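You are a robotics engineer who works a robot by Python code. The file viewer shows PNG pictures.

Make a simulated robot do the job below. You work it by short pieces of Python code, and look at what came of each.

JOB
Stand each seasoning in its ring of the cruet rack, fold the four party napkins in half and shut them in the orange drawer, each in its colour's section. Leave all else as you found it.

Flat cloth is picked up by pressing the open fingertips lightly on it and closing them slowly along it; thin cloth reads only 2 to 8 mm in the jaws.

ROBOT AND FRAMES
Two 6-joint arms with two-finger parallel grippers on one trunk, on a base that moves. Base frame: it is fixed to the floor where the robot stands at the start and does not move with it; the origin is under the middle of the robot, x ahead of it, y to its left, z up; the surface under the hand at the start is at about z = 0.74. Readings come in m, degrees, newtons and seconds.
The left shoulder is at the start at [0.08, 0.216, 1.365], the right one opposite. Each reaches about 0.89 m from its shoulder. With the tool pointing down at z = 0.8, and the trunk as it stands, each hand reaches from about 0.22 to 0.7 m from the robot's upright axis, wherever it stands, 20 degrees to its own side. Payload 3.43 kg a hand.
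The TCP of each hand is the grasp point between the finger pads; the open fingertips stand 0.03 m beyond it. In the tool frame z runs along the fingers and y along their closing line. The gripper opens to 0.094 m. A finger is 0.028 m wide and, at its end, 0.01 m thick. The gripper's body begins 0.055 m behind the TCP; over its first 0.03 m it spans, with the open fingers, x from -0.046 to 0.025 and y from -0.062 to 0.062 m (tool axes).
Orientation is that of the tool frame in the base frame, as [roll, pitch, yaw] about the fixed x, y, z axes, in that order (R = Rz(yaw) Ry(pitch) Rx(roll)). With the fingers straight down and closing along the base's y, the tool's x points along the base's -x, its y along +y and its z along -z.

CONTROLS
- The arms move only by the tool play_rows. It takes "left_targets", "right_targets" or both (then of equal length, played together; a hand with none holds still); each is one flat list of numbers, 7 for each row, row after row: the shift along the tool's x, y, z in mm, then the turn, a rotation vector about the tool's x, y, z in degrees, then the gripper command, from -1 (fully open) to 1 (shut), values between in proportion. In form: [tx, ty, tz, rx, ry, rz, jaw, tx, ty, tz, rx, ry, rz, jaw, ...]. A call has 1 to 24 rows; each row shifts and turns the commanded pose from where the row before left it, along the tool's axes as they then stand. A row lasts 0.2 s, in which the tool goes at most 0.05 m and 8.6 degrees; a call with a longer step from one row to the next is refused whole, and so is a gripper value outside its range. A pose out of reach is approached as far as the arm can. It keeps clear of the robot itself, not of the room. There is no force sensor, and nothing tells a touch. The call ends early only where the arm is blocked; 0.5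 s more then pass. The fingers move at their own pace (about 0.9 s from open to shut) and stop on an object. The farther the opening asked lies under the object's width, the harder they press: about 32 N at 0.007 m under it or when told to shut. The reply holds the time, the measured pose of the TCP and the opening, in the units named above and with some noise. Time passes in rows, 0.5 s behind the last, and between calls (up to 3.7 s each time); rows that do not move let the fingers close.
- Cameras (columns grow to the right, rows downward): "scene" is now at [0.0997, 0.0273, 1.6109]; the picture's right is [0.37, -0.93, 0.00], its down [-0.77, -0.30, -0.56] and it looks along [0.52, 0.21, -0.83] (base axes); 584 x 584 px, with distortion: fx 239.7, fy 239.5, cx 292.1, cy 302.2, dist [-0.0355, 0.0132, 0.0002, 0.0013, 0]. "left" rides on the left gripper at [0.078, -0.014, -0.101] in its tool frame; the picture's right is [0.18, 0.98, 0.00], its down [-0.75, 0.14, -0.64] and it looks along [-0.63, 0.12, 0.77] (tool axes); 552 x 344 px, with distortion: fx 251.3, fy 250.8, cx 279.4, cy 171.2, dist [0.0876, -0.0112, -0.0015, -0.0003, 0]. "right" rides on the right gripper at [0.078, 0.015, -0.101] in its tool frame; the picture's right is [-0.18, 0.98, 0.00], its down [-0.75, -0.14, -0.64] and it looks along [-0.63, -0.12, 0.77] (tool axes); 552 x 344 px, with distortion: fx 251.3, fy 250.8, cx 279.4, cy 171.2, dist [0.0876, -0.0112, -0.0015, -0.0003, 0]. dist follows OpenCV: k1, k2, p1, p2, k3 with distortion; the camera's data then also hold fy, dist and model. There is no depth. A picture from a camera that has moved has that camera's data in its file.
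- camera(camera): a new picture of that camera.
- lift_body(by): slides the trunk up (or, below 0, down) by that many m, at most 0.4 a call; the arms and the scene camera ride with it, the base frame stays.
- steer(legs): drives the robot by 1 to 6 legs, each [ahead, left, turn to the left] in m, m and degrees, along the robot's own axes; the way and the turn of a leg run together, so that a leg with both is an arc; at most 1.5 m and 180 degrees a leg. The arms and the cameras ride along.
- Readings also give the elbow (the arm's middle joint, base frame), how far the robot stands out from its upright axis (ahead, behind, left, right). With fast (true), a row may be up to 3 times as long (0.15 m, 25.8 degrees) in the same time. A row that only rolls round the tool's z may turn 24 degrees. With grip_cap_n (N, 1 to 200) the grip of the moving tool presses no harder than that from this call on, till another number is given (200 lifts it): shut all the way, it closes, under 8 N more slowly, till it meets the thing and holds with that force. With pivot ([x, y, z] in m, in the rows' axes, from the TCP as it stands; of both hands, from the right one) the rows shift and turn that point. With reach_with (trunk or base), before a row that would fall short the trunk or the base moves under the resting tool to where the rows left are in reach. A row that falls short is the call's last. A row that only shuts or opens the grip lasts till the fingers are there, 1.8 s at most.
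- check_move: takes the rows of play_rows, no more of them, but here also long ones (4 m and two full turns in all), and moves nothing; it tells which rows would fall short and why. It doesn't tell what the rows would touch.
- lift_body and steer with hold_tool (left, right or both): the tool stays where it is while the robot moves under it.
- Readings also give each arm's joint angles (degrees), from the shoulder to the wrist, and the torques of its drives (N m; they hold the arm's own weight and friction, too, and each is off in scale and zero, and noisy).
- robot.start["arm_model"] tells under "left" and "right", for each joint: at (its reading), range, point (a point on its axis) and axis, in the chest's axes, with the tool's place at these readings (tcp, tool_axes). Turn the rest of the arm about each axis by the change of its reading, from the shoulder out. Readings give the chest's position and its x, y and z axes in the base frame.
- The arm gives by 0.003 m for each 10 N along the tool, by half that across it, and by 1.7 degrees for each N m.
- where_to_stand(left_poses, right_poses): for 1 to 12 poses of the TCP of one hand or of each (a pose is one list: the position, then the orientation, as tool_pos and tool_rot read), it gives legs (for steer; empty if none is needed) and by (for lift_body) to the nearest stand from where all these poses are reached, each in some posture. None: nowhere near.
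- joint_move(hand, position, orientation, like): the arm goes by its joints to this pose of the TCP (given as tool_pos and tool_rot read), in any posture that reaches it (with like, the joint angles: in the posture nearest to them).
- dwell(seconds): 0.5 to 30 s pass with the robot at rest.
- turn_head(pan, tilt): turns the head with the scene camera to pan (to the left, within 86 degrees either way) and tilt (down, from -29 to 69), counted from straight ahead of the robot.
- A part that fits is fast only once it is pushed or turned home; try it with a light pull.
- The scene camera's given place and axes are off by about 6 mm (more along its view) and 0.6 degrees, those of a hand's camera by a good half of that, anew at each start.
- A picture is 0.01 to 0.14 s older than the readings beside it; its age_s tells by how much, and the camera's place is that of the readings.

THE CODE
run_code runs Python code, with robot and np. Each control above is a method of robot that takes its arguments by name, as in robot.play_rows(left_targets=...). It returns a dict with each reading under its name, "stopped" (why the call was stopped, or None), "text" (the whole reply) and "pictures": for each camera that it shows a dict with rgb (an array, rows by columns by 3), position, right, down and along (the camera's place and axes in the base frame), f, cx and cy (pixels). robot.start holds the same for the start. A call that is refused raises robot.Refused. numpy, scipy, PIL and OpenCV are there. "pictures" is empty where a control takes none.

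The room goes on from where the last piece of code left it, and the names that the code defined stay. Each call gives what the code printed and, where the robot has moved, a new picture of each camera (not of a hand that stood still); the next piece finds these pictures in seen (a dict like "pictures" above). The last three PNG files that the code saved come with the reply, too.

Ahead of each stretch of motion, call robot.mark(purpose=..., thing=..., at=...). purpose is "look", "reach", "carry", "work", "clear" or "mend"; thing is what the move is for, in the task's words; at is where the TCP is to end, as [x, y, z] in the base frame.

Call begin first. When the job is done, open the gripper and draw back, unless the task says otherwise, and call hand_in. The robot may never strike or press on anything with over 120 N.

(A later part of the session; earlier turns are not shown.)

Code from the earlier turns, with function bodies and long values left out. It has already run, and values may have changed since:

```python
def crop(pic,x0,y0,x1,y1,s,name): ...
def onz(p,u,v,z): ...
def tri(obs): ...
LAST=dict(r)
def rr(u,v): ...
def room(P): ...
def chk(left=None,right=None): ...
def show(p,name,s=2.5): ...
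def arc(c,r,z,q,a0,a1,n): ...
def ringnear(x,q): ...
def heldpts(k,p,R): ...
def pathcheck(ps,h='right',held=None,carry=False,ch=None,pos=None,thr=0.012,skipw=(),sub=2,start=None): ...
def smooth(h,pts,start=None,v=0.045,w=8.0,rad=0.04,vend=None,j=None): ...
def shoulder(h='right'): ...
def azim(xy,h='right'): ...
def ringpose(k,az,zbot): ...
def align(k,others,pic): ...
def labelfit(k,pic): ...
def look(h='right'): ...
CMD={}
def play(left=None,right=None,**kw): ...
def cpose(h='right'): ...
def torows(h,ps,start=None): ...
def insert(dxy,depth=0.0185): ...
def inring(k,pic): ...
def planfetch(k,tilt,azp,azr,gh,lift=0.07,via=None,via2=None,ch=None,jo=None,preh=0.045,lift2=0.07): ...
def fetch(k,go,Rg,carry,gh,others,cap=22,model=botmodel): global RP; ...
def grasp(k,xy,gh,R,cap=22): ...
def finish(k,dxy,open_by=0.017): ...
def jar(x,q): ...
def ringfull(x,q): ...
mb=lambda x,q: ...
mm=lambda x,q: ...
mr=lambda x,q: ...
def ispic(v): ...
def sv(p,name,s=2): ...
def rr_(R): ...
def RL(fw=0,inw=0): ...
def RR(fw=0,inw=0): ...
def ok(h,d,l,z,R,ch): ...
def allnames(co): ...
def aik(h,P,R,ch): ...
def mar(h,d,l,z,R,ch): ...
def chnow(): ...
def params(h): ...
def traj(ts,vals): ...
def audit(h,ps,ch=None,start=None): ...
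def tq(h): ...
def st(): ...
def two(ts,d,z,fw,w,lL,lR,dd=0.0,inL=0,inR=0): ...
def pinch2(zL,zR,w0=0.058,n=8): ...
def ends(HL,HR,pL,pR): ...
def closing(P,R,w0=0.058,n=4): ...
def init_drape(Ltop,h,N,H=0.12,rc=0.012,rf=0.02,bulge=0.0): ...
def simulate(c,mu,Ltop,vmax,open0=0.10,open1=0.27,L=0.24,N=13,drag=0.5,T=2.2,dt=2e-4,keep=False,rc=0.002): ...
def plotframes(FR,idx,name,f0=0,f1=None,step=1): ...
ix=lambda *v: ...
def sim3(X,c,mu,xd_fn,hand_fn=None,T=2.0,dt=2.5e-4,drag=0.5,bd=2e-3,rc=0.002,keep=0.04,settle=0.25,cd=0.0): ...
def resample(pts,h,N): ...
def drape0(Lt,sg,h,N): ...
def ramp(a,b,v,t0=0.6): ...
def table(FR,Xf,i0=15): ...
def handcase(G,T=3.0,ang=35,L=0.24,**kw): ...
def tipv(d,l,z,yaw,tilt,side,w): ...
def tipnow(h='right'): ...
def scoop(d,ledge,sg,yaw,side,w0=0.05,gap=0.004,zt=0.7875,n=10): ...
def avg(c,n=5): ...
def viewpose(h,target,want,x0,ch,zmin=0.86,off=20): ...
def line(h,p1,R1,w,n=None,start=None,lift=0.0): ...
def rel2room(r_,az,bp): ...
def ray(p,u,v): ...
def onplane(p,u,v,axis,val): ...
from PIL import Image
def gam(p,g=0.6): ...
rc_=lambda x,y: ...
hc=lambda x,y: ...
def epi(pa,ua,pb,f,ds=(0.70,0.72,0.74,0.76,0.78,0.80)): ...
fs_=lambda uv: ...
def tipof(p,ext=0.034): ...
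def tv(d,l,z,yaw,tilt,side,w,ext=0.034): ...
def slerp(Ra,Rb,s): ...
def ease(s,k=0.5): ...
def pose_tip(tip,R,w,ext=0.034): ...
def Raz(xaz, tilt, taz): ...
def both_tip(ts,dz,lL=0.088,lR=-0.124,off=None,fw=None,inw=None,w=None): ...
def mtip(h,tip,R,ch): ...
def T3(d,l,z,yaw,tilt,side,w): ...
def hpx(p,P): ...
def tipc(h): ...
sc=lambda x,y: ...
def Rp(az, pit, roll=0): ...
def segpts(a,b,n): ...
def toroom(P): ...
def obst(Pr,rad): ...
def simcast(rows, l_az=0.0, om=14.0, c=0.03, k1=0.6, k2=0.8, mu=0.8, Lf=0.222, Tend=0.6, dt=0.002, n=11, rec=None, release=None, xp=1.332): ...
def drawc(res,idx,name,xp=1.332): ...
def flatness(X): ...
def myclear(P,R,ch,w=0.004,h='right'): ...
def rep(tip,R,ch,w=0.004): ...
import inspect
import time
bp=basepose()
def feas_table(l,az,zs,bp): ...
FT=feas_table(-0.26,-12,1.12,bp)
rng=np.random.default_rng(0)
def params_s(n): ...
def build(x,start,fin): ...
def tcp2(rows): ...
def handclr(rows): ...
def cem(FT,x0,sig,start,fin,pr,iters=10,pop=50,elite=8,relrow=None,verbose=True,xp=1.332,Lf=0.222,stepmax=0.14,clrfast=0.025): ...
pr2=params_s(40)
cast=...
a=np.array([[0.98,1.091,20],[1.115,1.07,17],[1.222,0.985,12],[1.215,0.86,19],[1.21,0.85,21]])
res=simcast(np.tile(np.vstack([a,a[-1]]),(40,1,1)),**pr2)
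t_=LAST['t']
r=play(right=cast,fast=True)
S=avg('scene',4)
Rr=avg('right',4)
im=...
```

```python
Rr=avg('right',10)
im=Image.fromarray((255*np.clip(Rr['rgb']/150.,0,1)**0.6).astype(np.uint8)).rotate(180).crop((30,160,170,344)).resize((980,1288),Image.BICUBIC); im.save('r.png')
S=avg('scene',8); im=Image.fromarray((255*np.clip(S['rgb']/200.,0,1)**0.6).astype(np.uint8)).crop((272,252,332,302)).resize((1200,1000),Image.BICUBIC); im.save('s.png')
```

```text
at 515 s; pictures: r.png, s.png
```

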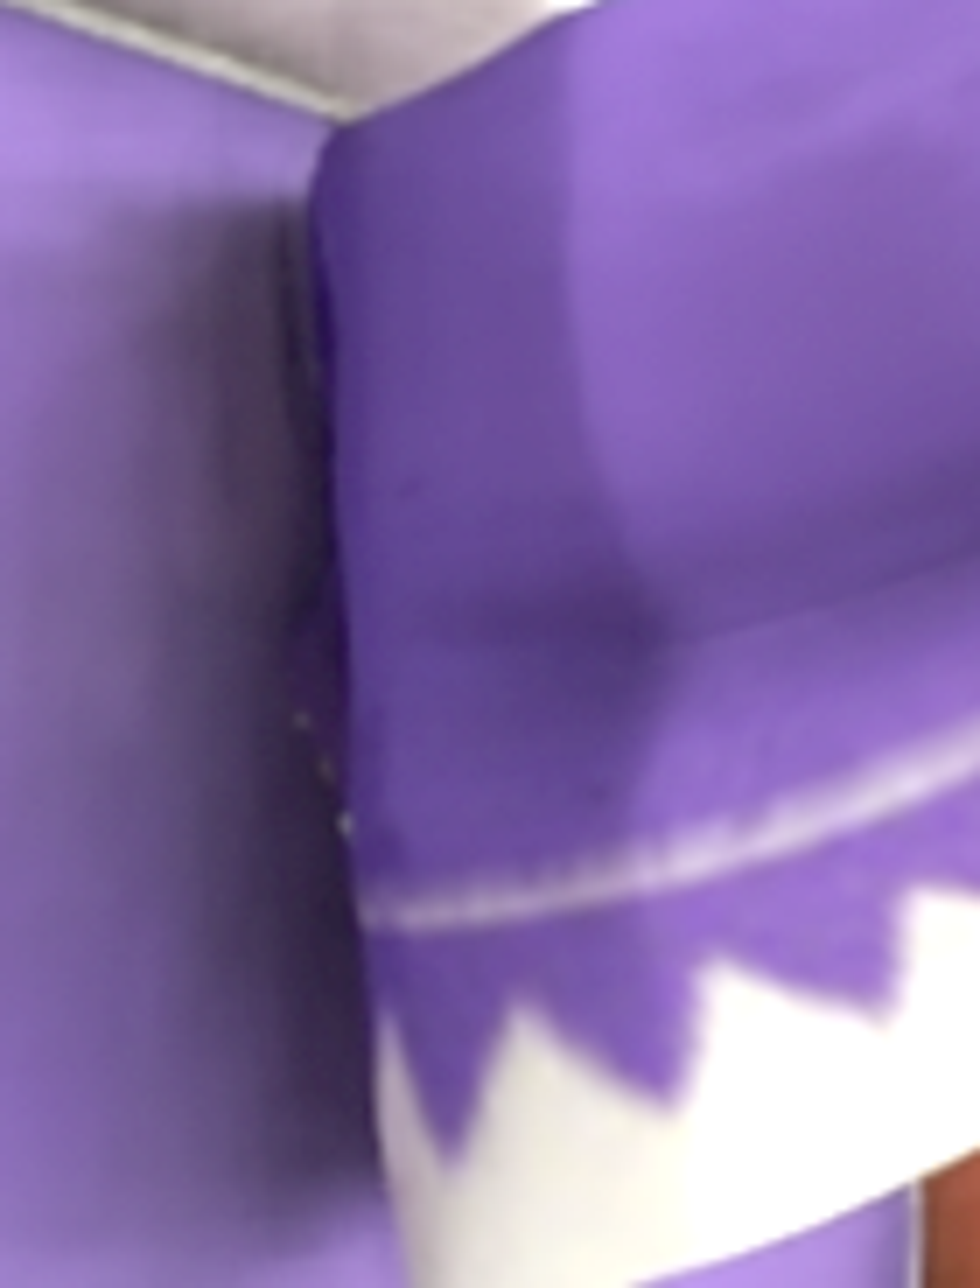

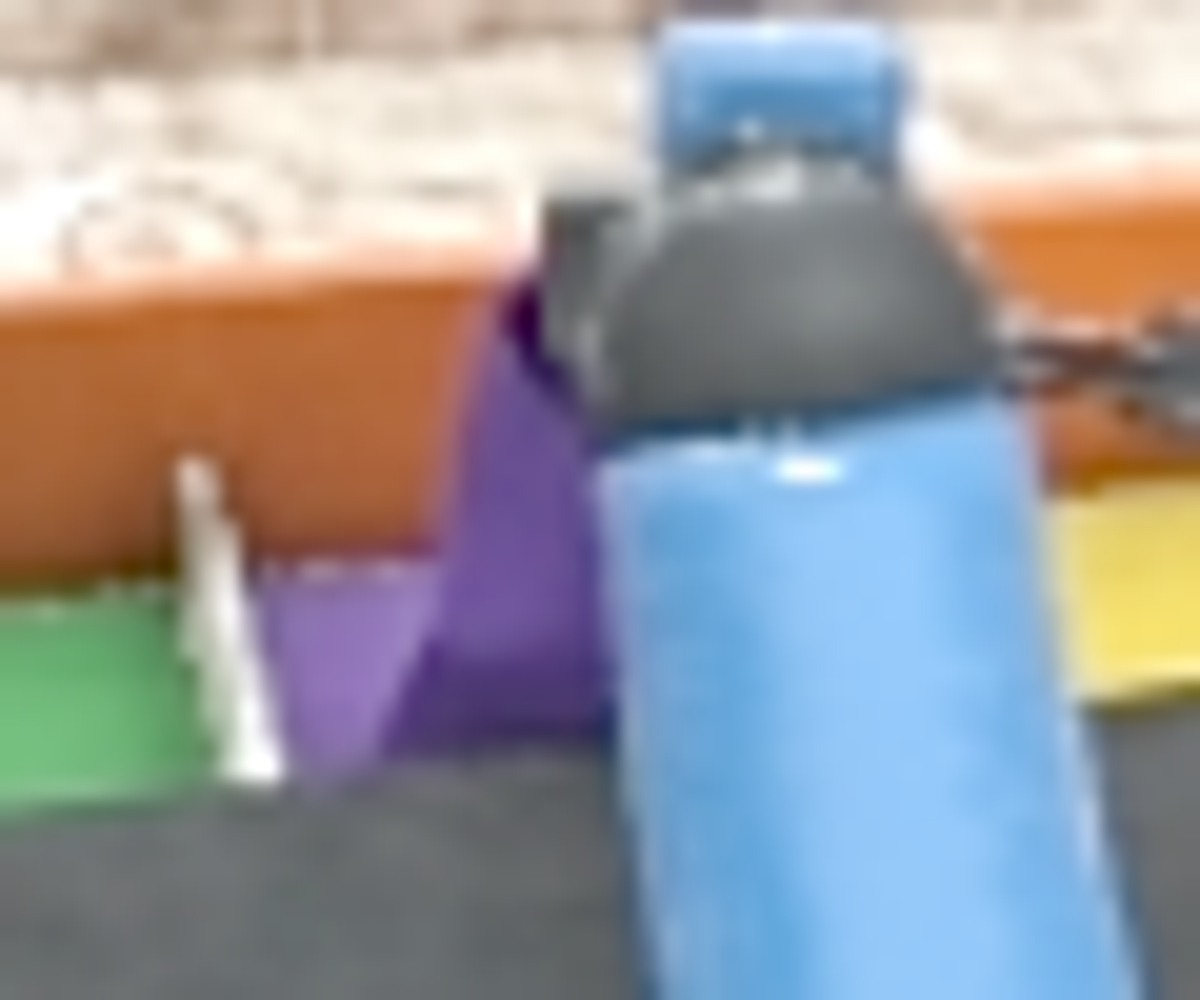

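```python
edgeR=[(550,335),(510,350),(470,372),(400,386),(340,393),(290,397),(250,417),(200,443),(187,460)]
er=np.array(edgeR,float); tt=np.linspace(0,len(er)-1,80); erf=np.stack([np.interp(tt,range(len(er)),er[:,k]) for k in (0,1)],1)
for u,v in [(510,290),(470,345),(452,450),(442,560),(435,640),(410,700),(385,760)]:
    b=None
    for a in erf:
        X,e=tri([(S,272+u/20-0.5,252+v/20-0.5),(Rr,*rr(*a))]); ee=np.linalg.norm(e[0])
        if b is None or ee<b[0]: b=(ee,np.round(room(X),3),np.round(a))
    print((u,v),b)
# check of the scene camera against the drawer
for u,v,z in [(195,465,0.712),(265,575,0.673),(430,568,0.673),(0,320,0.755)]: print(np.round(room(onz(S,272+u/20-0.5,252+v/20-0.5,z)),3))
```

```text
(510, 290) (np.float64(0.4), array([ 1.192, -0.2  ,  0.835]), array([550., 335.]))
(470, 345) (np.float64(0.0), array([ 1.199, -0.193,  0.819]), array([514., 349.]))
(452, 450) (np.float64(0.0), array([ 1.201, -0.189,  0.79 ]), array([433., 379.]))
(442, 560) (np.float64(0.0), array([ 1.195, -0.186,  0.765]), array([343., 393.]))
(435, 640) (np.float64(0.0), array([ 1.191, -0.184,  0.746]), array([275., 404.]))
(410, 700) (np.float64(0.0), array([ 1.197, -0.179,  0.725]), array([236., 424.]))
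(385, 760) (np.float64(0.0), array([ 1.204, -0.174,  0.703]), array([199., 445.]))
[ 1.324 -0.146  0.712]
[ 1.328 -0.164  0.673]
[ 1.324 -0.207  0.673]
[ 1.332 -0.099  0.755]
at 515 s; pictures: none, as the robot has not moved
```

```python
print(r.keys()); print({k:(v.get('age_s')) for k,v in r['pictures'].items()}, r['t'])
print(r['text'][:300])
rc=r
if 'right' in r['pictures']:
    p=r['pictures']['right']; show(p,'r.png',2.5)
ts=[]
for i in range(5):
    q=robot.camera(camera='right'); ts.append((q.get('t'),q['pictures']['right'].get('age_s')))
print(ts); print(q['text'][:400])
```

```text
dict_keys(['stopped', 'text', 't', 'left_tool_pos', 'left_tool_rot', 'left_gripper_width', 'left_joint angles', 'left_joint torques', 'left_elbow', 'right_tool_pos', 'right_tool_rot', 'right_gripper_width', 'right_joint angles', 'right_joint torques', 'right_elbow', "right joints allow a turn about the tool's z of", 'trunk travel left (down, up)', 'robot x, y, heading', 'stands out', 'chest position', 'chest axes', 'head pan, tilt', 'pictures', 'bad'])
{} 514.2
t: 514.2
left_tool_pos: [0.078, 0.598, 0.8]
left_tool_rot: [-141.0, -11.8, -17.8]
left_gripper_width: 0.0392
left_joint angles: [20.1, -5.8, 0.0, 140.4, 20.0, -98.0, 86.3]
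left_joint torques: [-0.19, 6.99, -0.61, 6.34, 0.36, 0.75, -0.02]
left_elbow: [0.0035, 0.2333, 0.7599]
right_tool_pos: [1.1426, 
[(None, 0.025), (None, 0.025), (None, 0.025), (None, 0.025), (None, 0.025)]
taken
at 515 s; pictures: none, as the robot has not moved
```

```python
CMD.clear(); ch=chnow()
way=[(1.2,-0.262,0.83,27),(1.187,-0.264,0.81,34),(1.172,-0.265,0.793,41),(1.16,-0.265,0.781,47)]
for d,l,z,pt in way: print(rep((d,l,z),Rp(-12,pt),ch))
ps=[pose_tip((d,l,z),Rp(-12,pt),0,0.03) for d,l,z,pt in way]
audit('right',ps); print(chk(right=ps))
robot.mark(purpose='carry',thing='purple napkin',at=[float(x) for x in ps[-1][0]])
r=play(right=ps); print(r['bad'],tipnow('right'),st())
S=avg('scene',6); Rr=avg('right',6); show(gam(Rr,0.6),'r.png',2.5)
im=Image.fromarray((255*np.clip(S['rgb']/200.,0,1)**0.6).astype(np.uint8)).crop((272,252,332,302)).resize((1200,1000),Image.BICUBIC); im.save('s.png')
```

```text
m  6.4 arm 0.061 table hand 0.025 table q [ 45.  47.   0.  55.  -7. -39. -83.]
m  6.2 arm 0.064 table hand 0.016 table q [ 46.  48.   0.  55.  -5. -47. -84.]
m  5.8 arm 0.068 table hand 0.012 table q [ 46.  49.   0.  54.  -4. -54. -85.]
m  4.1 arm 0.072 table hand 0.011 table q [ 47.  50.   0.  52.  -3. -60. -86.]
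right 4 rows; step 0.020 m 7.0 deg; margin (4.1, 'q4', 3) end q [ 47.  50.   0.  52.  -3. -60. -86.]
every row is in reach
False [ 1.16   -0.2666  0.7805] l z 0.8001 w 0.0392 tq [7.07 6.25 0.8 ] | r z 0.8024 w 0.0066 tq [24.68  6.71  0.89]
at 517 s; pictures: scene, right, r.png, s.png
```

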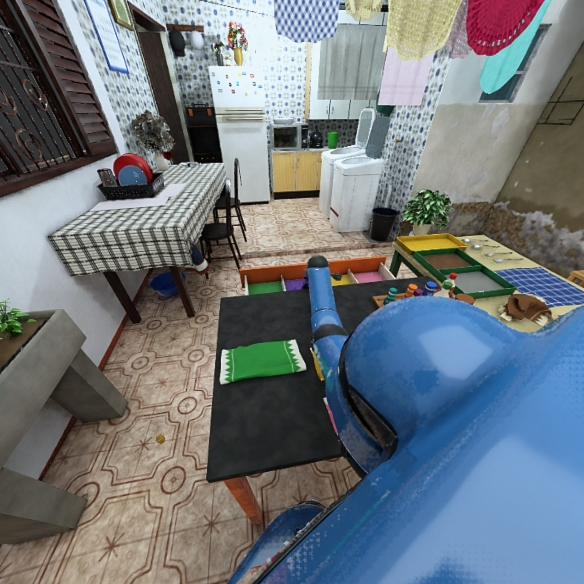

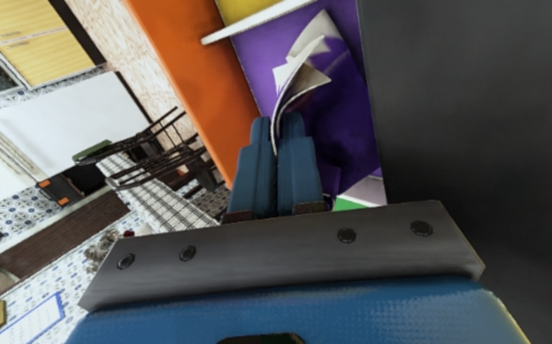

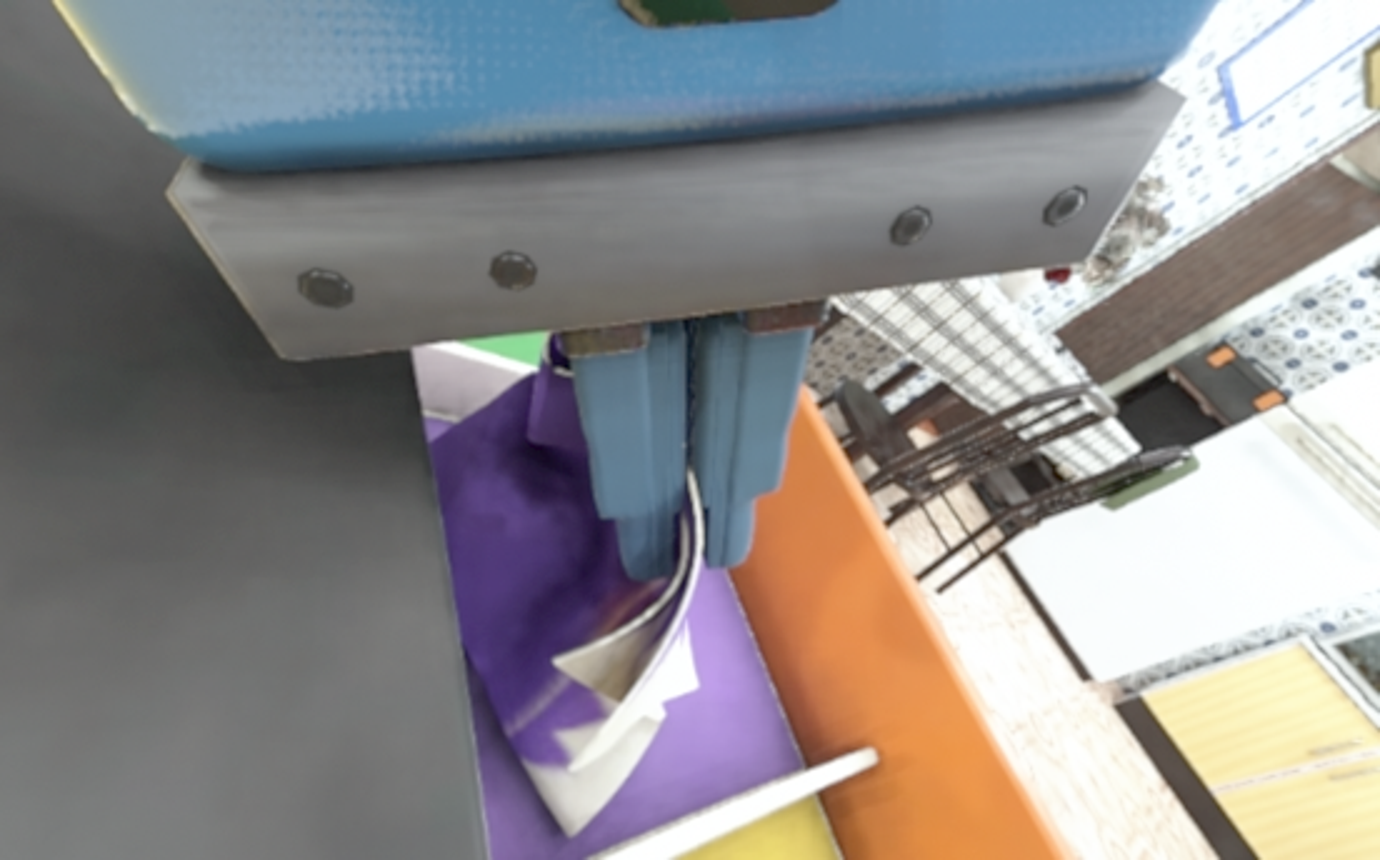

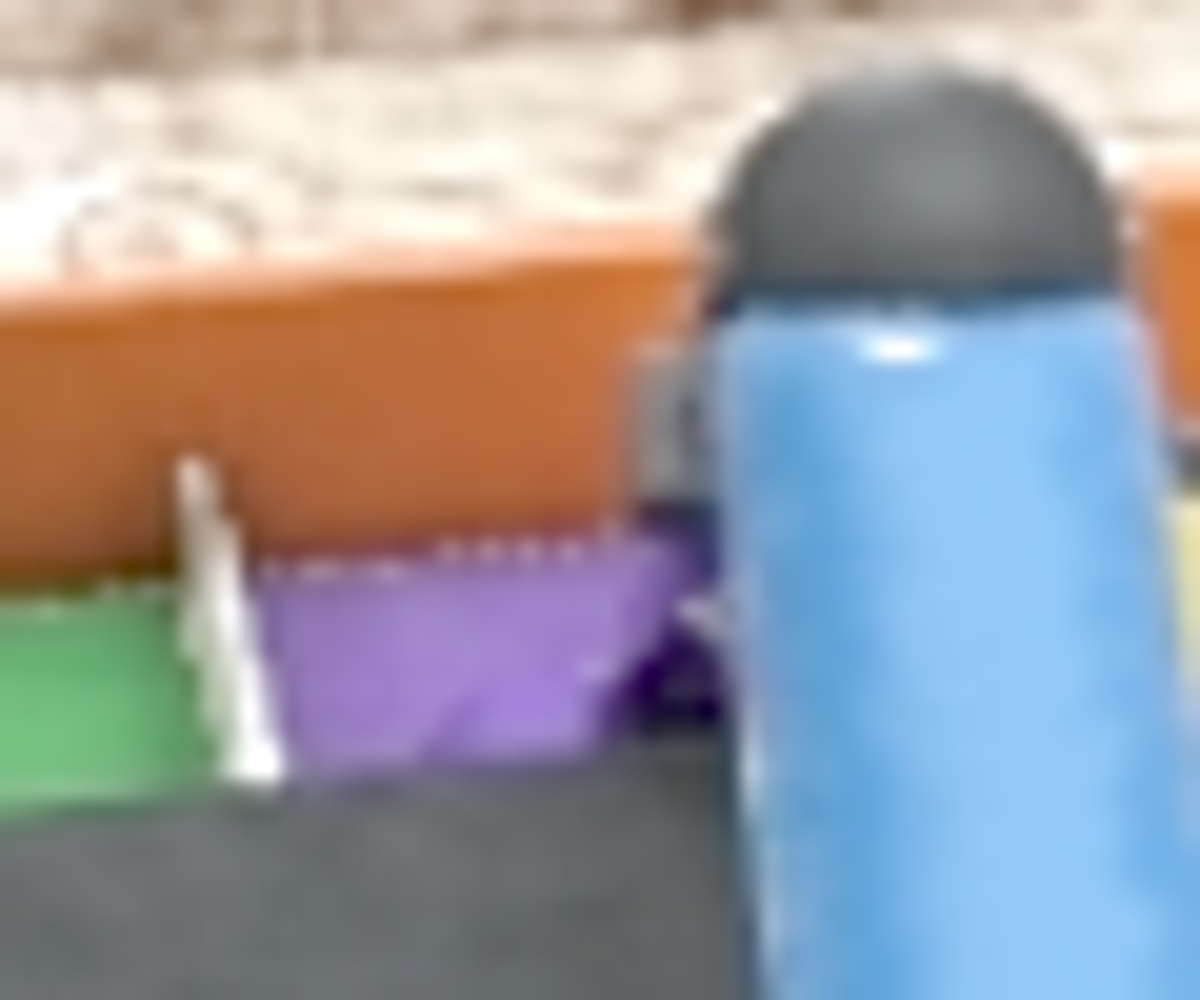

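```python
Rr=avg('right',10)
im=Image.fromarray((255*np.clip(Rr['rgb']/230.,0,1)**0.6).astype(np.uint8)).rotate(180).crop((150,120,350,344)).resize((1200,1344),Image.BICUBIC); im.save('r.png')
print(room(Rr['position']))
for u,v in [(697,688),(688,625),(663,712),(572,835),(522,765),(465,652),(432,445),(735,570),(803,765)]:
    print((u,v),[np.round(room(onz(Rr,*rr(u,v),z)),3) for z in (0.675,0.69,0.71,0.73)])
for u,v in [(470,690),(430,750),(595,668),(520,670)]: print(np.round(room(onz(S,272+u/20-0.5,252+v/20-0.5,0.678)),3))
```

```text
[ 1.0418 -0.3233  0.8679]
(697, 688) [array([ 1.271, -0.279,  0.675]), array([ 1.253, -0.283,  0.69 ]), array([ 1.23 , -0.287,  0.71 ]), array([ 1.206, -0.292,  0.73 ])]
(688, 625) [array([ 1.28 , -0.251,  0.675]), array([ 1.261, -0.257,  0.69 ]), array([ 1.236, -0.264,  0.71 ]), array([ 1.212, -0.272,  0.73 ])]
(663, 712) [array([ 1.246, -0.286,  0.675]), array([ 1.23 , -0.289,  0.69 ]), array([ 1.209, -0.293,  0.71 ]), array([ 1.188, -0.296,  0.73 ])]
(572, 835) [array([ 1.191, -0.314,  0.675]), array([ 1.179, -0.315,  0.69 ]), array([ 1.164, -0.316,  0.71 ]), array([ 1.148, -0.317,  0.73 ])]
(522, 765) [array([ 1.178, -0.291,  0.675]), array([ 1.167, -0.294,  0.69 ]), array([ 1.153, -0.297,  0.71 ]), array([ 1.139, -0.3  ,  0.73 ])]
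(465, 652) [array([ 1.164, -0.254,  0.675]), array([ 1.154, -0.259,  0.69 ]), array([ 1.142, -0.266,  0.71 ]), array([ 1.129, -0.274,  0.73 ])]
(432, 445) [array([ 1.164, -0.168,  0.675]), array([ 1.155, -0.18 ,  0.69 ]), array([ 1.142, -0.196,  0.71 ]), array([ 1.129, -0.213,  0.73 ])]
(735, 570) [array([ 1.335, -0.222,  0.675]), array([ 1.312, -0.23 ,  0.69 ]), array([ 1.282, -0.241,  0.71 ]), array([ 1.252, -0.251,  0.73 ])]
(803, 765) [array([ 1.326, -0.32 ,  0.675]), array([ 1.304, -0.321,  0.69 ]), array([ 1.274, -0.321,  0.71 ]), array([ 1.245, -0.321,  0.73 ])]
[ 1.262 -0.206  0.678]
[ 1.239 -0.191  0.678]
[ 1.266 -0.238  0.678]
[ 1.268 -0.22   0.678]
at 521 s; pictures: r.png
```

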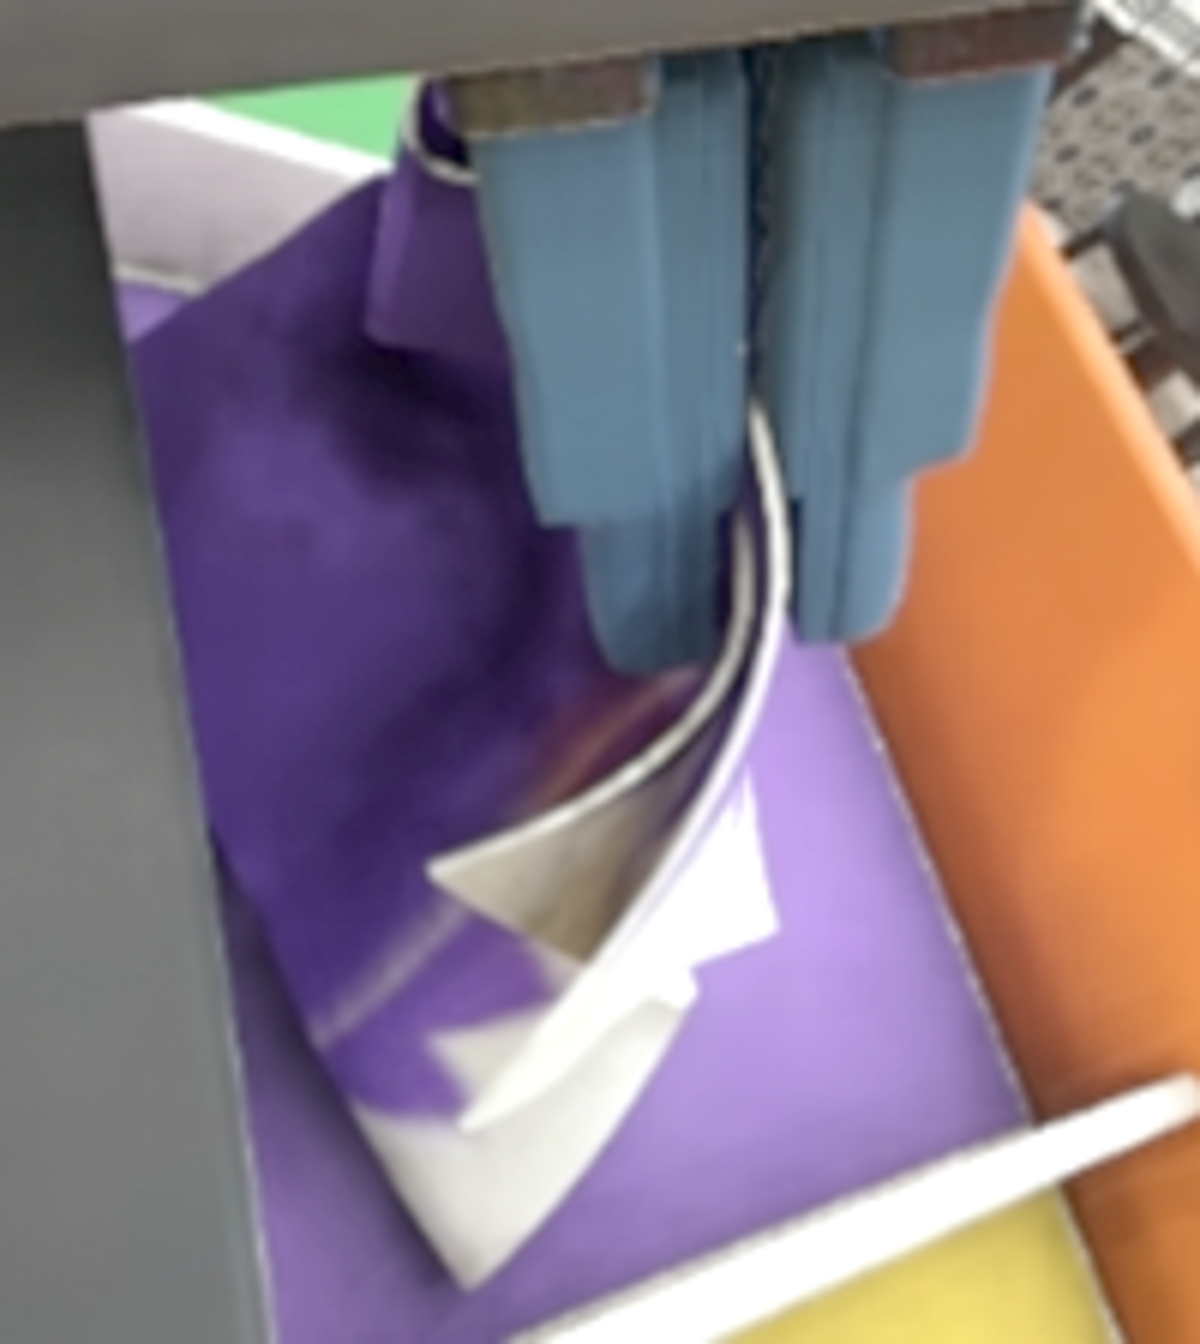

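```python
def sim2(rows,om=14.,c=0.03,k1=0.6,k2=0.8,mu=0.5,trel=None,Lf=0.222,Tend=0.6,dt=0.0025,n=11,rec=None,xp=1.332,xb=1.03,state=None,snap=(),muf=0.8,pre=0.25,kb=3.0):
    rows=np.asarray(rows,float); Pn,K1,_=rows.shape; A=lambda v:np.broadcast_to(np.asarray(v,float),(Pn,)).copy()
    om,c,k1,k2,mu=map(A,(om,c,k1,k2,mu)); trel=A(99 if trel is None else trel); h=Lf/n; Bm=(c**3*9.81)[:,None,None]
    y=rows[:,0].copy(); yd=np.zeros_like(y); N=n+2; X=np.zeros((Pn,N,2)); th0=np.radians(y[:,2])
    X[:,1]=y[:,:2]; X[:,0]=y[:,:2]-h*np.stack([np.cos(th0),-np.sin(th0)],1)
    for i in range(2,N):
        th=np.pi/2-(np.pi/2-th0)*np.exp(-(i-1.5)*h/c); X[:,i]=X[:,i-1]+h*np.stack([np.cos(th),-np.sin(th)],1)
    if state is not None: X=state.copy(); pre=0
    V=np.zeros_like(X); w0=np.ones(N); w0[0]=1.4; w0[-1]=2; T=(K1-1)*0.2+Tend; hit=np.zeros(Pn); out=[]; land=np.full(Pn,np.nan); snaps={}; ar=np.arange(Pn)
    for it in range(int((T+pre)/dt)):
        t=it*dt-pre; s=min(max(t,0)/0.2,K1-1-1e-9); k=int(s); ref=rows[:,k]+(rows[:,k+1]-rows[:,k])*(s-k)
        yd+=dt*(om[:,None]**2*(ref-y)-2*om[:,None]*yd); y+=dt*yd
        held=t<=trel; w=np.tile(w0,(Pn,1)); w[held,:2]=0
        D2=X[:,:-2]-2*X[:,1:-1]+X[:,2:]; F=np.zeros_like(X); F[:,:-2]-=D2; F[:,1:-1]+=2*D2; F[:,2:]-=D2
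        D2v=V[:,:-2]-2*V[:,1:-1]+V[:,2:]; Fv=np.zeros_like(X); Fv[:,:-2]-=D2v; Fv[:,1:-1]+=2*D2v; Fv[:,2:]-=D2v
        tg=np.gradient(X,axis=1); tg/=np.linalg.norm(tg,axis=2,keepdims=True)+1e-9; nr=np.stack([-tg[...,1],tg[...,0]],2); vn=(V*nr).sum(2,keepdims=True)
        a=(F*Bm/h**4+Fv*kb)*w[...,None]-(k1[:,None,None]+(15 if t<0 else 0))*V-k2[:,None,None]*np.abs(vn)*vn*nr; a[...,1]-=9.81
        Xn=X+dt*(V+dt*a); th=np.radians(y[:,2]); zt=np.stack([np.cos(th),-np.sin(th)],1); yn=np.stack([np.sin(th),np.cos(th)],1)
        Xn[held,1]=y[held,:2]; Xn[held,0]=(y[:,:2]-h*zt)[held]; fr=w>0
        for rep_ in range(2):
            E=Xn[:,1:]-Xn[:,:-1]; Ln=np.linalg.norm(E,axis=2)+1e-9; U=E/Ln[...,None]; b=Ln-h; m=N-1
            dg=w[:,:-1]+w[:,1:]+1e-6; of=-(U[:,:-1]*U[:,1:]).sum(2)*w[:,1:-1]
            for j in range(1,m):
                f=of[:,j-1]/dg[:,j-1]; dg[:,j]-=f*of[:,j-1]; b[:,j]-=f*b[:,j-1]
            lam=np.zeros_like(b); lam[:,-1]=b[:,-1]/dg[:,-1]
            for j in range(m-2,-1,-1): lam[:,j]=(b[:,j]-of[:,j]*lam[:,j+1])/dg[:,j]
            G_=U*lam[...,None]; Xn[:,:-1]+=G_*w[:,:-1,None]; Xn[:,1:]-=G_*w[:,1:,None]
            # slot between the opening fingers
            if (~held).any():
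                gap=np.minimum(np.maximum(t-trel,0)*0.05,0.012)[:,None]; rel=Xn[:,:2]-y[:,None,:2]; sa=(rel*zt[:,None]).sum(2); sn=(rel*yn[:,None]).sum(2)
                act=(~held)[:,None]&(sa<0.002)&(sa>-0.06)&(np.abs(sn)<gap+0.006); pn=np.where(act,np.clip(sn,-gap,gap)-sn,0); Xn[:,:2]+=pn[...,None]*yn[:,None]
                da=((Xn[:,:2]-X[:,:2]-dt*yd[:,None,:2])*zt[:,None]).sum(2); Xn[:,:2]-=np.clip(da,-muf*np.abs(pn),muf*np.abs(pn))[...,None]*zt[:,None]
            for zt_,cond in ((0.675,Xn[...,0]<xp+0.01),(0.793,(Xn[...,0]<1.09)&(X[...,1]>0.788)),(0.757,(Xn[...,0]>xp)&(Xn[...,0]<xp+0.022)&(X[...,1]>0.753))):
                pen=np.where(cond&fr,np.maximum(zt_-Xn[...,1],0),0); Xn[...,1]+=pen
                dx=Xn[...,0]-X[...,0]; Xn[...,0]-=np.clip(dx,-mu[:,None]*pen,mu[:,None]*pen)
                if zt_==0.793: hit+=(pen>0).any(1)*dt/2
                if zt_==0.675:
                    nw=np.isnan(land)&(pen[:,-1]>0); land[nw]=Xn[nw,-1,0]
            m_=(Xn[...,0]>xp-0.002)&(X[...,0]<xp+0.002)&(Xn[...,1]<0.753)&fr; Xn[...,0]=np.where(m_,xp-0.002,Xn[...,0])
            m_=(Xn[...,0]<1.092)&(X[...,0]>1.088)&(Xn[...,1]<0.79)&(Xn[...,1]>0.758)&fr; Xn[...,0]=np.where(m_,1.092,Xn[...,0])
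            m_=(Xn[...,0]<xb)&(Xn[...,1]<0.74)&fr; Xn[...,0]=np.where(m_,xb,Xn[...,0])
        V=(Xn-X)/dt; X=Xn
        if rec is not None and t>=0 and it%int(rec/dt)==0: out.append((t,X.copy()))
        for ts in snap:
            if ts not in snaps and t>=ts: snaps[ts]=X.copy()
    return dict(X=X,land=land,hit=hit,frames=out,snaps=snaps)
H=np.array([[0.98,1.091,20],[1.115,1.07,17],[1.222,0.985,12],[1.215,0.86,19]]+[[1.21,0.85,21]]*6+[[1.2,0.83,27],[1.187,0.81,34],[1.172,0.793,41],[1.16,0.781,47]])
NP=400; PR=dict(om=rng.uniform(8,18,NP),c=rng.uniform(0.014,0.045,NP),k1=rng.uniform(0.2,2.0,NP),k2=rng.uniform(0.2,3,NP),mu=rng.uniform(0.15,0.9,NP))
t_=time.time(); res0=sim2(np.tile(H,(NP,1,1)),**PR,snap=(1.75,),Tend=0.8); print(time.time()-t_)
X1=res0['snaps'][1.75]; X2=res0['X']
far=X2[:,-1,0]; bul=np.where((X2[...,1]<0.76),X2[...,0],9).min(1); b1=np.where(X1[...,1]<0.80,X1[...,0],9).min(1)
for lo,hi in [(0.014,0.02),(0.02,0.025),(0.025,0.03),(0.03,0.035),(0.035,0.045)]:
    k=(PR['c']>lo)&(PR['c']<=hi); k2=k&(np.abs(far-1.268)<0.012); print(lo,hi,k.sum(),'far',np.round(np.percentile(far[k],[10,50,90]),3),'| match',k2.sum(),'bulge',np.round(np.percentile(bul[k2],[10,50,90]),3) if k2.any() else '', 'b1',np.round(np.percentile(b1[k2],[10,50,90]),3) if k2.any() else '')
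```

```text
10.211531639099121
0.014 0.02 74 far [1.222 1.258 1.272] | match 39 bulge [1.139 1.146 1.153] b1 [1.201 1.206 1.211]
0.02 0.025 68 far [1.246 1.266 1.279] | match 45 bulge [1.14  1.146 1.151] b1 [1.198 1.205 1.21 ]
0.025 0.03 52 far [1.243 1.276 1.286] | match 26 bulge [1.143 1.147 1.151] b1 [1.2   1.204 1.209]
0.03 0.035 68 far [1.268 1.287 1.296] | match 15 bulge [1.141 1.146 1.151] b1 [1.196 1.205 1.209]
0.035 0.045 138 far [1.285 1.308 1.319] | match 6 bulge [1.144 1.148 1.151] b1 [1.199 1.203 1.205]
at 521 s; pictures: none, as the robot has not moved
```

```python
k=np.where((np.abs(far-1.268)<0.014)&(PR['c']>0.018))[0]; k=k[np.argsort(PR['c'][k])]; PM={a:v[k] for a,v in PR.items()}; XS=X2[k]; print(len(k))
def trial(rows,trel,name,Tend=1.0,show_=False):
    rows=np.array(rows,float); tr=trel if np.isscalar(trel) else rng.uniform(*trel,len(k))
    res=sim2(np.tile(rows,(len(k),1,1)),**PM,state=XS,trel=tr,Tend=max(0,np.max(tr)-(len(rows)-1)*0.2)+Tend,rec=0.05 if show_ else None); e=flatness(res['X'])
    print('%-10s'%name,' '.join('c%.3f: flat %.2f ext %.3f |'%(lo,np.mean(e[0][m]>0.215),e[0][m].mean()) for lo,hi in [(0.018,0.023),(0.023,0.028),(0.028,0.05)] for m in [(PM['c']>lo)&(PM['c']<=hi)]),'far %.3f'%e[2].mean(),'clr',np.round(handclr(rows).min(),3))
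    return res
h0=[1.16,0.781,47]
r_=trial([h0,h0],0.05,'here',show_=True); drawc(r_,np.linspace(0,len(k)-1,6).astype(int),'c.png')
trial([h0,[1.14,0.782,54]],0.9,'back20')
trial([h0,[1.135,0.785,55],[1.115,0.79,62]],1.1,'back45')
trial([h0,[1.135,0.785,55],[1.115,0.79,62]],(0.3,0.55),'back45dyn')
trial([h0,[1.115,0.79,62]],(0.15,0.4),'back45dyn1')
trial([h0,[1.13,0.795,50],[1.10,0.81,50]],1.1,'back60')
trial([h0,[1.13,0.795,50],[1.10,0.81,50],[1.07,0.825,50]],1.3,'back90');
```

```text
123
here       c0.018: flat 0.00 ext 0.150 | c0.023: flat 0.00 ext 0.166 | c0.028: flat 0.02 ext 0.170 | far 1.272 clr 0.011
back20     c0.018: flat 0.00 ext 0.159 | c0.023: flat 0.00 ext 0.178 | c0.028: flat 0.31 ext 0.206 | far 1.273 clr 0.011
back45     c0.018: flat 0.00 ext 0.171 | c0.023: flat 0.00 ext 0.181 | c0.028: flat 0.24 ext 0.206 | far 1.265 clr 0.011
back45dyn  c0.018: flat 0.00 ext 0.173 | c0.023: flat 0.00 ext 0.184 | c0.028: flat 0.21 ext 0.209 | far 1.272 clr 0.011
back45dyn1 c0.018: flat 0.00 ext 0.177 | c0.023: flat 0.00 ext 0.187 | c0.028: flat 0.21 ext 0.209 | far 1.272 clr 0.011
back60     c0.018: flat 0.00 ext 0.143 | c0.023: flat 0.00 ext 0.149 | c0.028: flat 0.00 ext 0.173 | far 1.222 clr 0.011
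back90     c0.018: flat 0.00 ext 0.117 | c0.023: flat 0.00 ext 0.119 | c0.028: flat 0.00 ext 0.121 | far 1.177 clr 0.011
at 521 s; pictures: c.png
```

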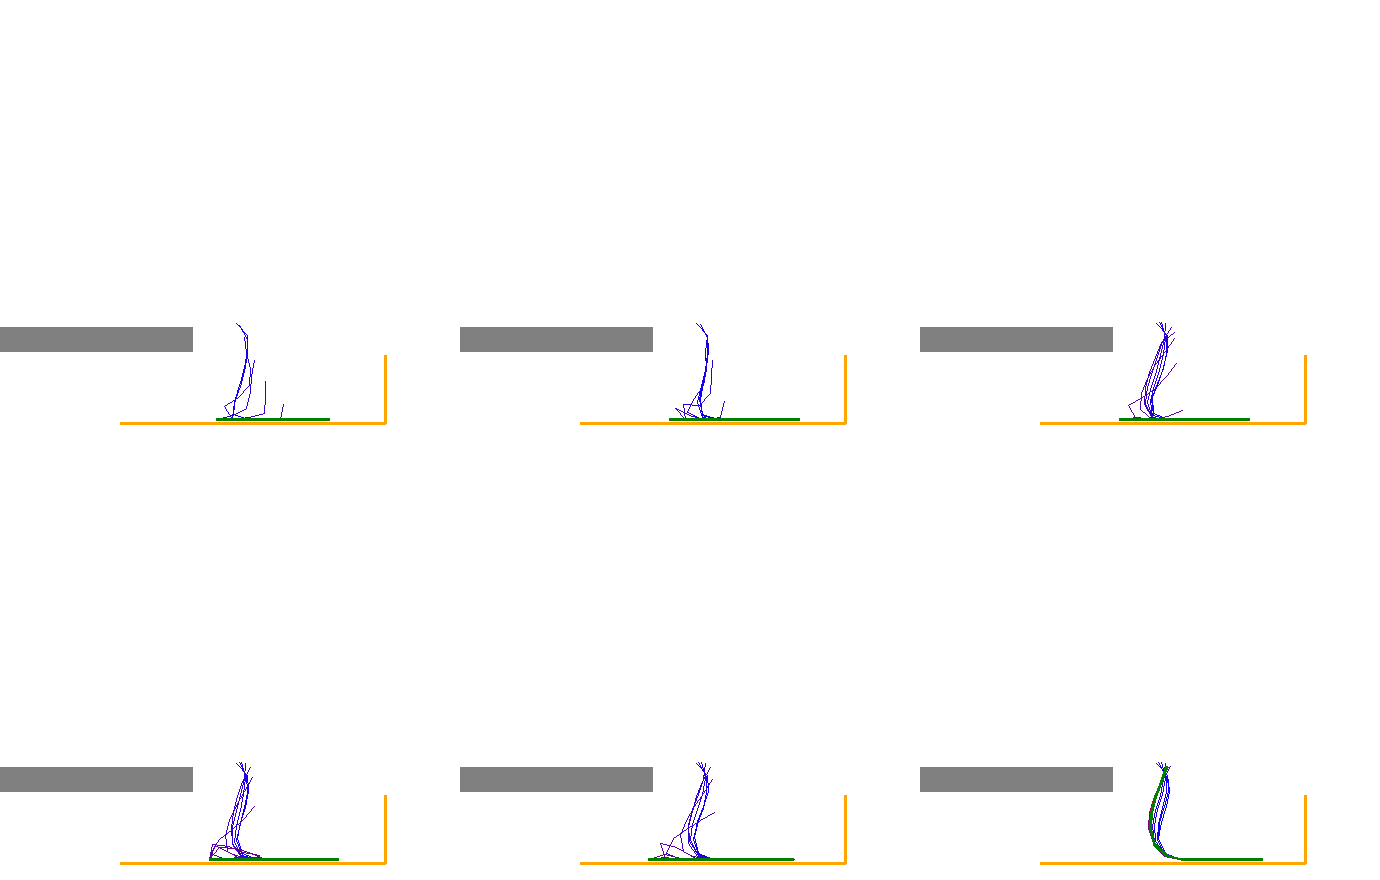

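```python
FTp=feas_table(-0.585,-25,1.10,bp)
for z in (0.82,0.85,0.9,0.95,1.0,1.05,1.1,1.15):
    best_=None
    for pt in (-10,0,10,20,30):
        ds=np.arange(1.0,1.25,0.002); F=FTp(np.stack([ds,0*ds+z,0*ds+pt],1)); ok=ds[F[:,0]>1.5]
        print('%.3f'%(ok.max() if len(ok) else 0),end=' ')
    print(' z',z)
def evalrows(R_,Tr,pr,xp=1.332,rec=None):
    pop,K,_=R_.shape; n=len(pr['om']); tr=(np.repeat(Tr,n)+np.tile(2/pr['om']+pr['dl'],pop))
    res=sim2(np.repeat(R_,n,0),**{a:np.tile(v,pop) for a,v in pr.items() if a!='dl'},trel=tr,Tend=max(0,tr.max()-(K-1)*0.2)+0.75,xp=xp,rec=rec)
    X=res['X']; ext,mn,mx,hh=flatness(X); out=(X[...,0]>xp+0.004).sum(1); ontab=((X[...,0]<1.09)&(X[...,1]>0.78)).sum(1)
    sc=ext-0.05*res['hit']-np.maximum(hh-0.03,0)*0.5-0.02*out-0.005*ontab
    return np.nan_to_num(sc,nan=0).reshape(pop,n),res
def mkpr(n,seed=0):
    g=np.random.default_rng(seed); L=lambda a,b:g.permutation(np.linspace(a,b,n))
    return dict(om=L(10,18),c=L(0.018,0.034),k1=L(0.3,1.5),k2=L(0.3,2.5),mu=L(0.25,0.7),dl=np.linspace(-0.1,0.1,n))
pr=mkpr(9)
R0=np.array([[1.03,1.12,20],[0.95,1.14,25],[0.88,1.14,25],[1.01,1.08,15],[1.135,1.0,5],[1.115,0.87,12],[1.11,0.86,12]])
for Tr in (0.8,0.9,1.0,1.1):
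    sc,res=evalrows(R0[None],np.array([Tr]),pr,rec=0.05); print(Tr,np.round(sc,3))
    if Tr==1.0: drawc(res,[0,2,4,5,6,8],'c.png')
print(FTp(R0))
```

```text
1.038 1.066 1.086 1.092 1.084  z 0.82
1.058 1.086 1.100 1.102 1.092  z 0.85
1.086 1.108 1.118 1.116 1.102  z 0.9
1.096 1.126 1.130 1.124 1.108  z 0.95
1.124 1.138 1.140 1.130 1.108  z 1.0
1.134 1.144 1.142 1.128 1.104  z 1.05
1.140 1.146 1.140 1.124 1.096  z 1.1
1.142 1.144 1.134 1.114 1.082  z 1.15
0.8 [[-0.046  0.006 -0.026 -0.011 -0.036 -0.025  0.008  0.18  -0.003]]
0.9 [[-0.027  0.01  -0.023  0.008 -0.027 -0.024  0.159 -0.025 -0.041]]
1.0 [[-0.026  0.01  -0.024 -0.021 -0.022 -0.026 -0.014 -0.022 -0.043]]
1.1 [[-0.025 -0.016 -0.027 -0.017 -0.026 -0.026 -0.015 -0.021 -0.043]]
[[ 2.85984176e+01  1.27950000e-01  7.82595657e+01]
 [ 2.25121689e+01  1.25675000e-01  9.03464773e+01]
 [ 1.51781134e+01  1.03950000e-01  1.02083788e+02]
 [ 2.88257872e+01  7.36000000e-02  8.63773610e+01]
 [ 3.22803108e+00  9.94625000e-02  5.15280311e+01]
 [-1.01236770e+00  6.01400000e-02  4.72876323e+01]
 [-3.98828087e-01  5.35800000e-02  4.79011719e+01]]
at 521 s; pictures: c.png
```

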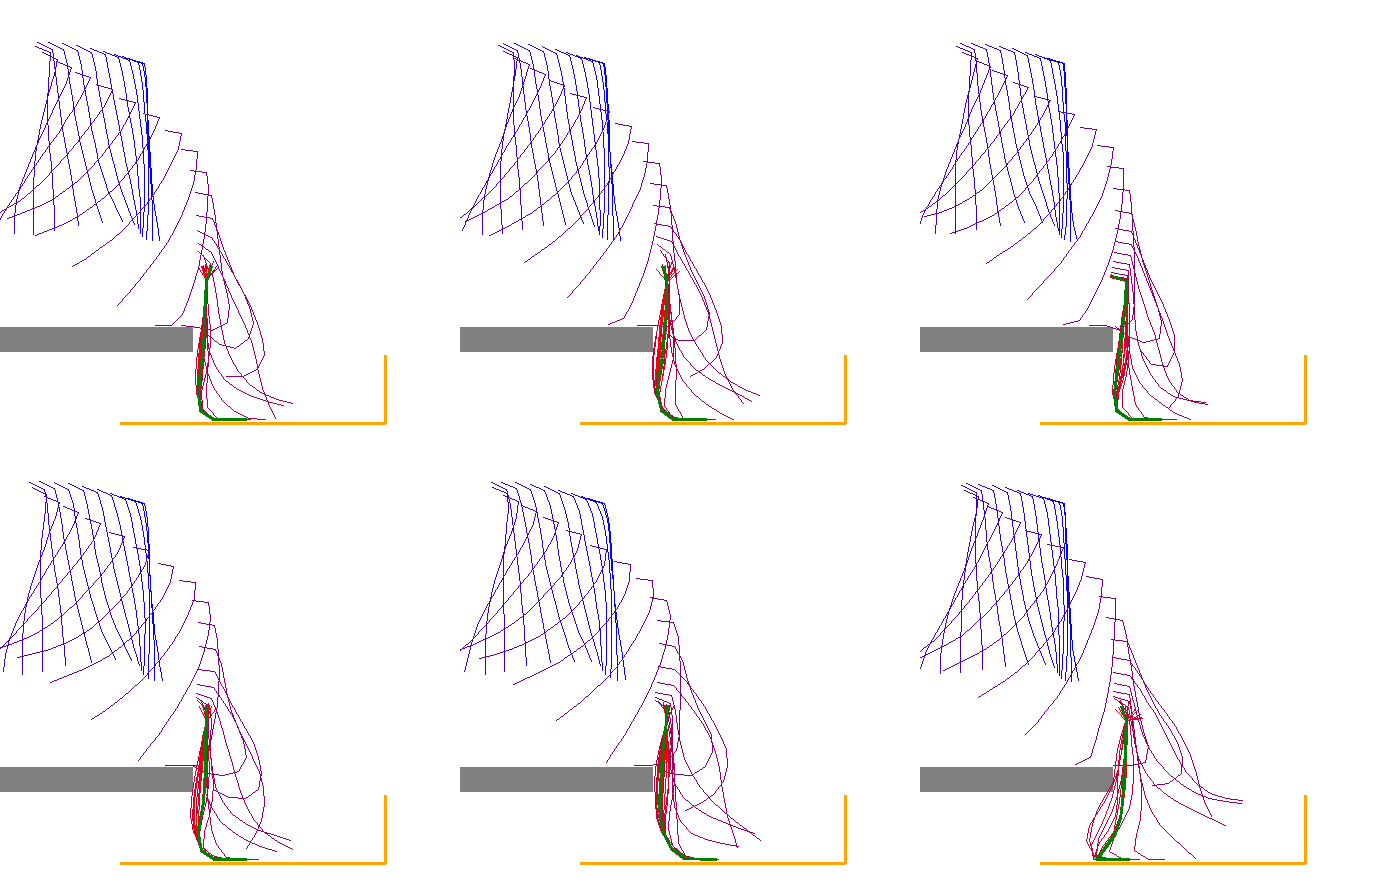

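```python
src=inspect.getsource(sim2) if False else None
import types
code=sim2.__code__
new=tuple(0.045 if (isinstance(x,float) and x==0.012) else x for x in code.co_consts); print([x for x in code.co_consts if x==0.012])
sim2.__code__=code.replace(co_consts=new)
def cem2(FT,R0,T0,pr,iters=10,pop=44,elite=7,sig=(0.03,0.025,8),sT=0.06,xp=1.332,state=None,bott=True,stepmax=0.146,fix0=False):
    K=len(R0)
    if state is None: m=np.r_[R0.ravel(),T0]; s=np.r_[np.tile(sig,K),sT]; best=(-9,None)
    else: m,s,best=state
    if fix0: s[:3]=0
    for it in range(iters):
        Xs=m+s*rng.standard_normal((pop,len(m))); Xs[0]=m
        if best[1] is not None: Xs[1]=best[1]
        R_=Xs[:,:-1].reshape(pop,K,3).copy(); R_[...,2]=np.clip(R_[...,2],-10,69); R_[...,1]=np.clip(R_[...,1],0.75,1.18); R_[...,0]=np.maximum(R_[...,0],0.881)
        for i in range(1,K):   # keep to the step limits and the reach
            R_[:,i,2]=np.clip(R_[:,i,2],R_[:,i-1,2]-25,R_[:,i-1,2]+25)
            for _ in range(2):
                dv=tcp2(R_[:,i])-tcp2(R_[:,i-1]); L=np.linalg.norm(dv,axis=1,keepdims=True); R_[:,i,:2]-=dv*np.maximum(1-stepmax/(L+1e-9),0)
                for _2 in range(12):
                    F=FT(R_[:,i]); R_[:,i,0]-=np.where((F[:,0]<1.5)&(R_[:,i,0]>1.0),np.where(F[:,0]<-8,0.012,0.003),0)
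        Xs[:,:-1]=R_.reshape(pop,-1)
        F=FT(R_.reshape(-1,3)).reshape(pop,K,3); stp=np.linalg.norm(np.diff(tcp2(R_),axis=1),axis=2)
        pen=np.maximum(1.0-F[...,0],0).sum(1)*0.01+np.maximum(0.03-F[...,1],0).sum(1)*3+np.maximum(stp-stepmax-0.002,0).sum(1)*5+np.maximum(0.02-handclr(R_),0).sum(1)*5
        pen+=np.maximum((1.125 if bott else 1.04)-R_[:,0,1],0)*2*(R_[:,0,0]<(1.0 if bott else 1.12))+np.maximum(1.04-R_[:,0,1],0)*2
        sc,res=evalrows(R_,Xs[:,-1],pr,xp=xp,rec=0.04 if bott else None)
        if bott:
            hb=sum(((X[...,0]<0.95)&(X[...,0]>0.78)&(X[...,1]<np.where(X[...,0]<0.86,0.96,0.89))).any(1) for t,X in res['frames']).reshape(sc.shape); sc=sc-0.006*hb
        score=sc.mean(1)*0.8+np.sort(sc,1)[:,:2].mean(1)*0.2-pen; o=np.argsort(-score)[:elite]
        if score[o[0]]>best[0]: best=(score[o[0]],Xs[o[0]].copy(),sc[o[0]])
        m=Xs[o].mean(0); s=0.45*Xs[o].std(0)+0.55*s
    print(round(best[0],3),np.round(best[2],3),'T',round(best[1][-1],3)); print(np.round(best[1][:-1].reshape(K,3),3).tolist())
    return m,s,best
R0=np.array([[1.05,1.14,20],[0.96,1.16,25],[0.885,1.16,30],[1.01,1.11,25],[1.12,1.04,15],[1.10,0.93,25],[1.09,0.86,25]])
t_=time.time(); stp_=cem2(FTp,R0,1.0,pr,iters=7); print(time.time()-t_)
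```

```text
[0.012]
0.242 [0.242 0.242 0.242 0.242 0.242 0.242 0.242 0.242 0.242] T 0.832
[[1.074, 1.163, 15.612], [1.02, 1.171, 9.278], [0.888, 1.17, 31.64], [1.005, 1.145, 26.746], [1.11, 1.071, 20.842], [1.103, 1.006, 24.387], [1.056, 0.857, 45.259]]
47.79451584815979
at 521 s; pictures: none, as the robot has not moved
```

```python
b=stp_[2][1]; Rb=b[:-1].reshape(-1,3); Tb=b[-1]
sc,res=evalrows(Rb[None],np.array([Tb]),pr,rec=0.05); drawc(res,[0,1,3,5,7,8],'c.png')
def window(Rb,Ts,n=14,xp=1.332,seed=1,**over):
    p_=mkpr(n,seed); p_['dl']=np.zeros(n); p_.update(over)
    sc,res=evalrows(np.tile(Rb,(len(Ts),1,1)),np.array(Ts),p_,xp=xp); X=res['X'].reshape(len(Ts),n,-1,2)
    for T,s,x in zip(Ts,sc,X): print('T %.2f flat %.2f mean %.3f min %.3f over-panel %.2f on-table %.2f near %.3f far %.3f'%(T,np.mean(s>0.215),s.mean(),s.min(),np.mean((x[...,0]>xp+0.004).any(1)),np.mean((x[...,1]>0.78).any(1)),x[...,0].min(1).mean(),x[...,0].max(1).mean()))
window(Rb,np.arange(0.55,1.25,0.05))
```

```text
T 0.55 flat 0.57 mean 0.216 min 0.159 over-panel 0.00 on-table 0.00 near 1.075 far 1.292
T 0.60 flat 0.57 mean 0.214 min 0.161 over-panel 0.00 on-table 0.00 near 1.074 far 1.288
T 0.65 flat 0.57 mean 0.217 min 0.161 over-panel 0.00 on-table 0.00 near 1.079 far 1.297
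T 0.70 flat 0.71 mean 0.222 min 0.121 over-panel 0.00 on-table 0.00 near 1.084 far 1.306
T 0.75 flat 0.93 mean 0.234 min 0.121 over-panel 0.00 on-table 0.00 near 1.082 far 1.315
T 0.80 flat 0.93 mean 0.234 min 0.121 over-panel 0.00 on-table 0.00 near 1.084 far 1.318
T 0.85 flat 0.93 mean 0.233 min 0.121 over-panel 0.00 on-table 0.00 near 1.086 far 1.319
T 0.90 flat 0.86 mean 0.232 min 0.141 over-panel 0.00 on-table 0.00 near 1.087 far 1.319
T 0.95 flat 0.93 mean 0.236 min 0.161 over-panel 0.00 on-table 0.00 near 1.078 far 1.314
T 1.00 flat 0.07 mean 0.185 min 0.120 over-panel 0.00 on-table 0.00 near 1.073 far 1.259
T 1.05 flat 0.00 mean 0.137 min 0.100 over-panel 0.00 on-table 0.00 near 1.055 far 1.196
T 1.10 flat 0.00 mean 0.051 min -0.059 over-panel 0.00 on-table 0.50 near 1.039 far 1.146
T 1.15 flat 0.00 mean -0.020 min -0.062 over-panel 0.00 on-table 0.93 near 1.028 far 1.111
T 1.20 flat 0.00 mean -0.031 min -0.069 over-panel 0.00 on-table 1.00 near 1.017 far 1.107
at 521 s; pictures: c.png
```

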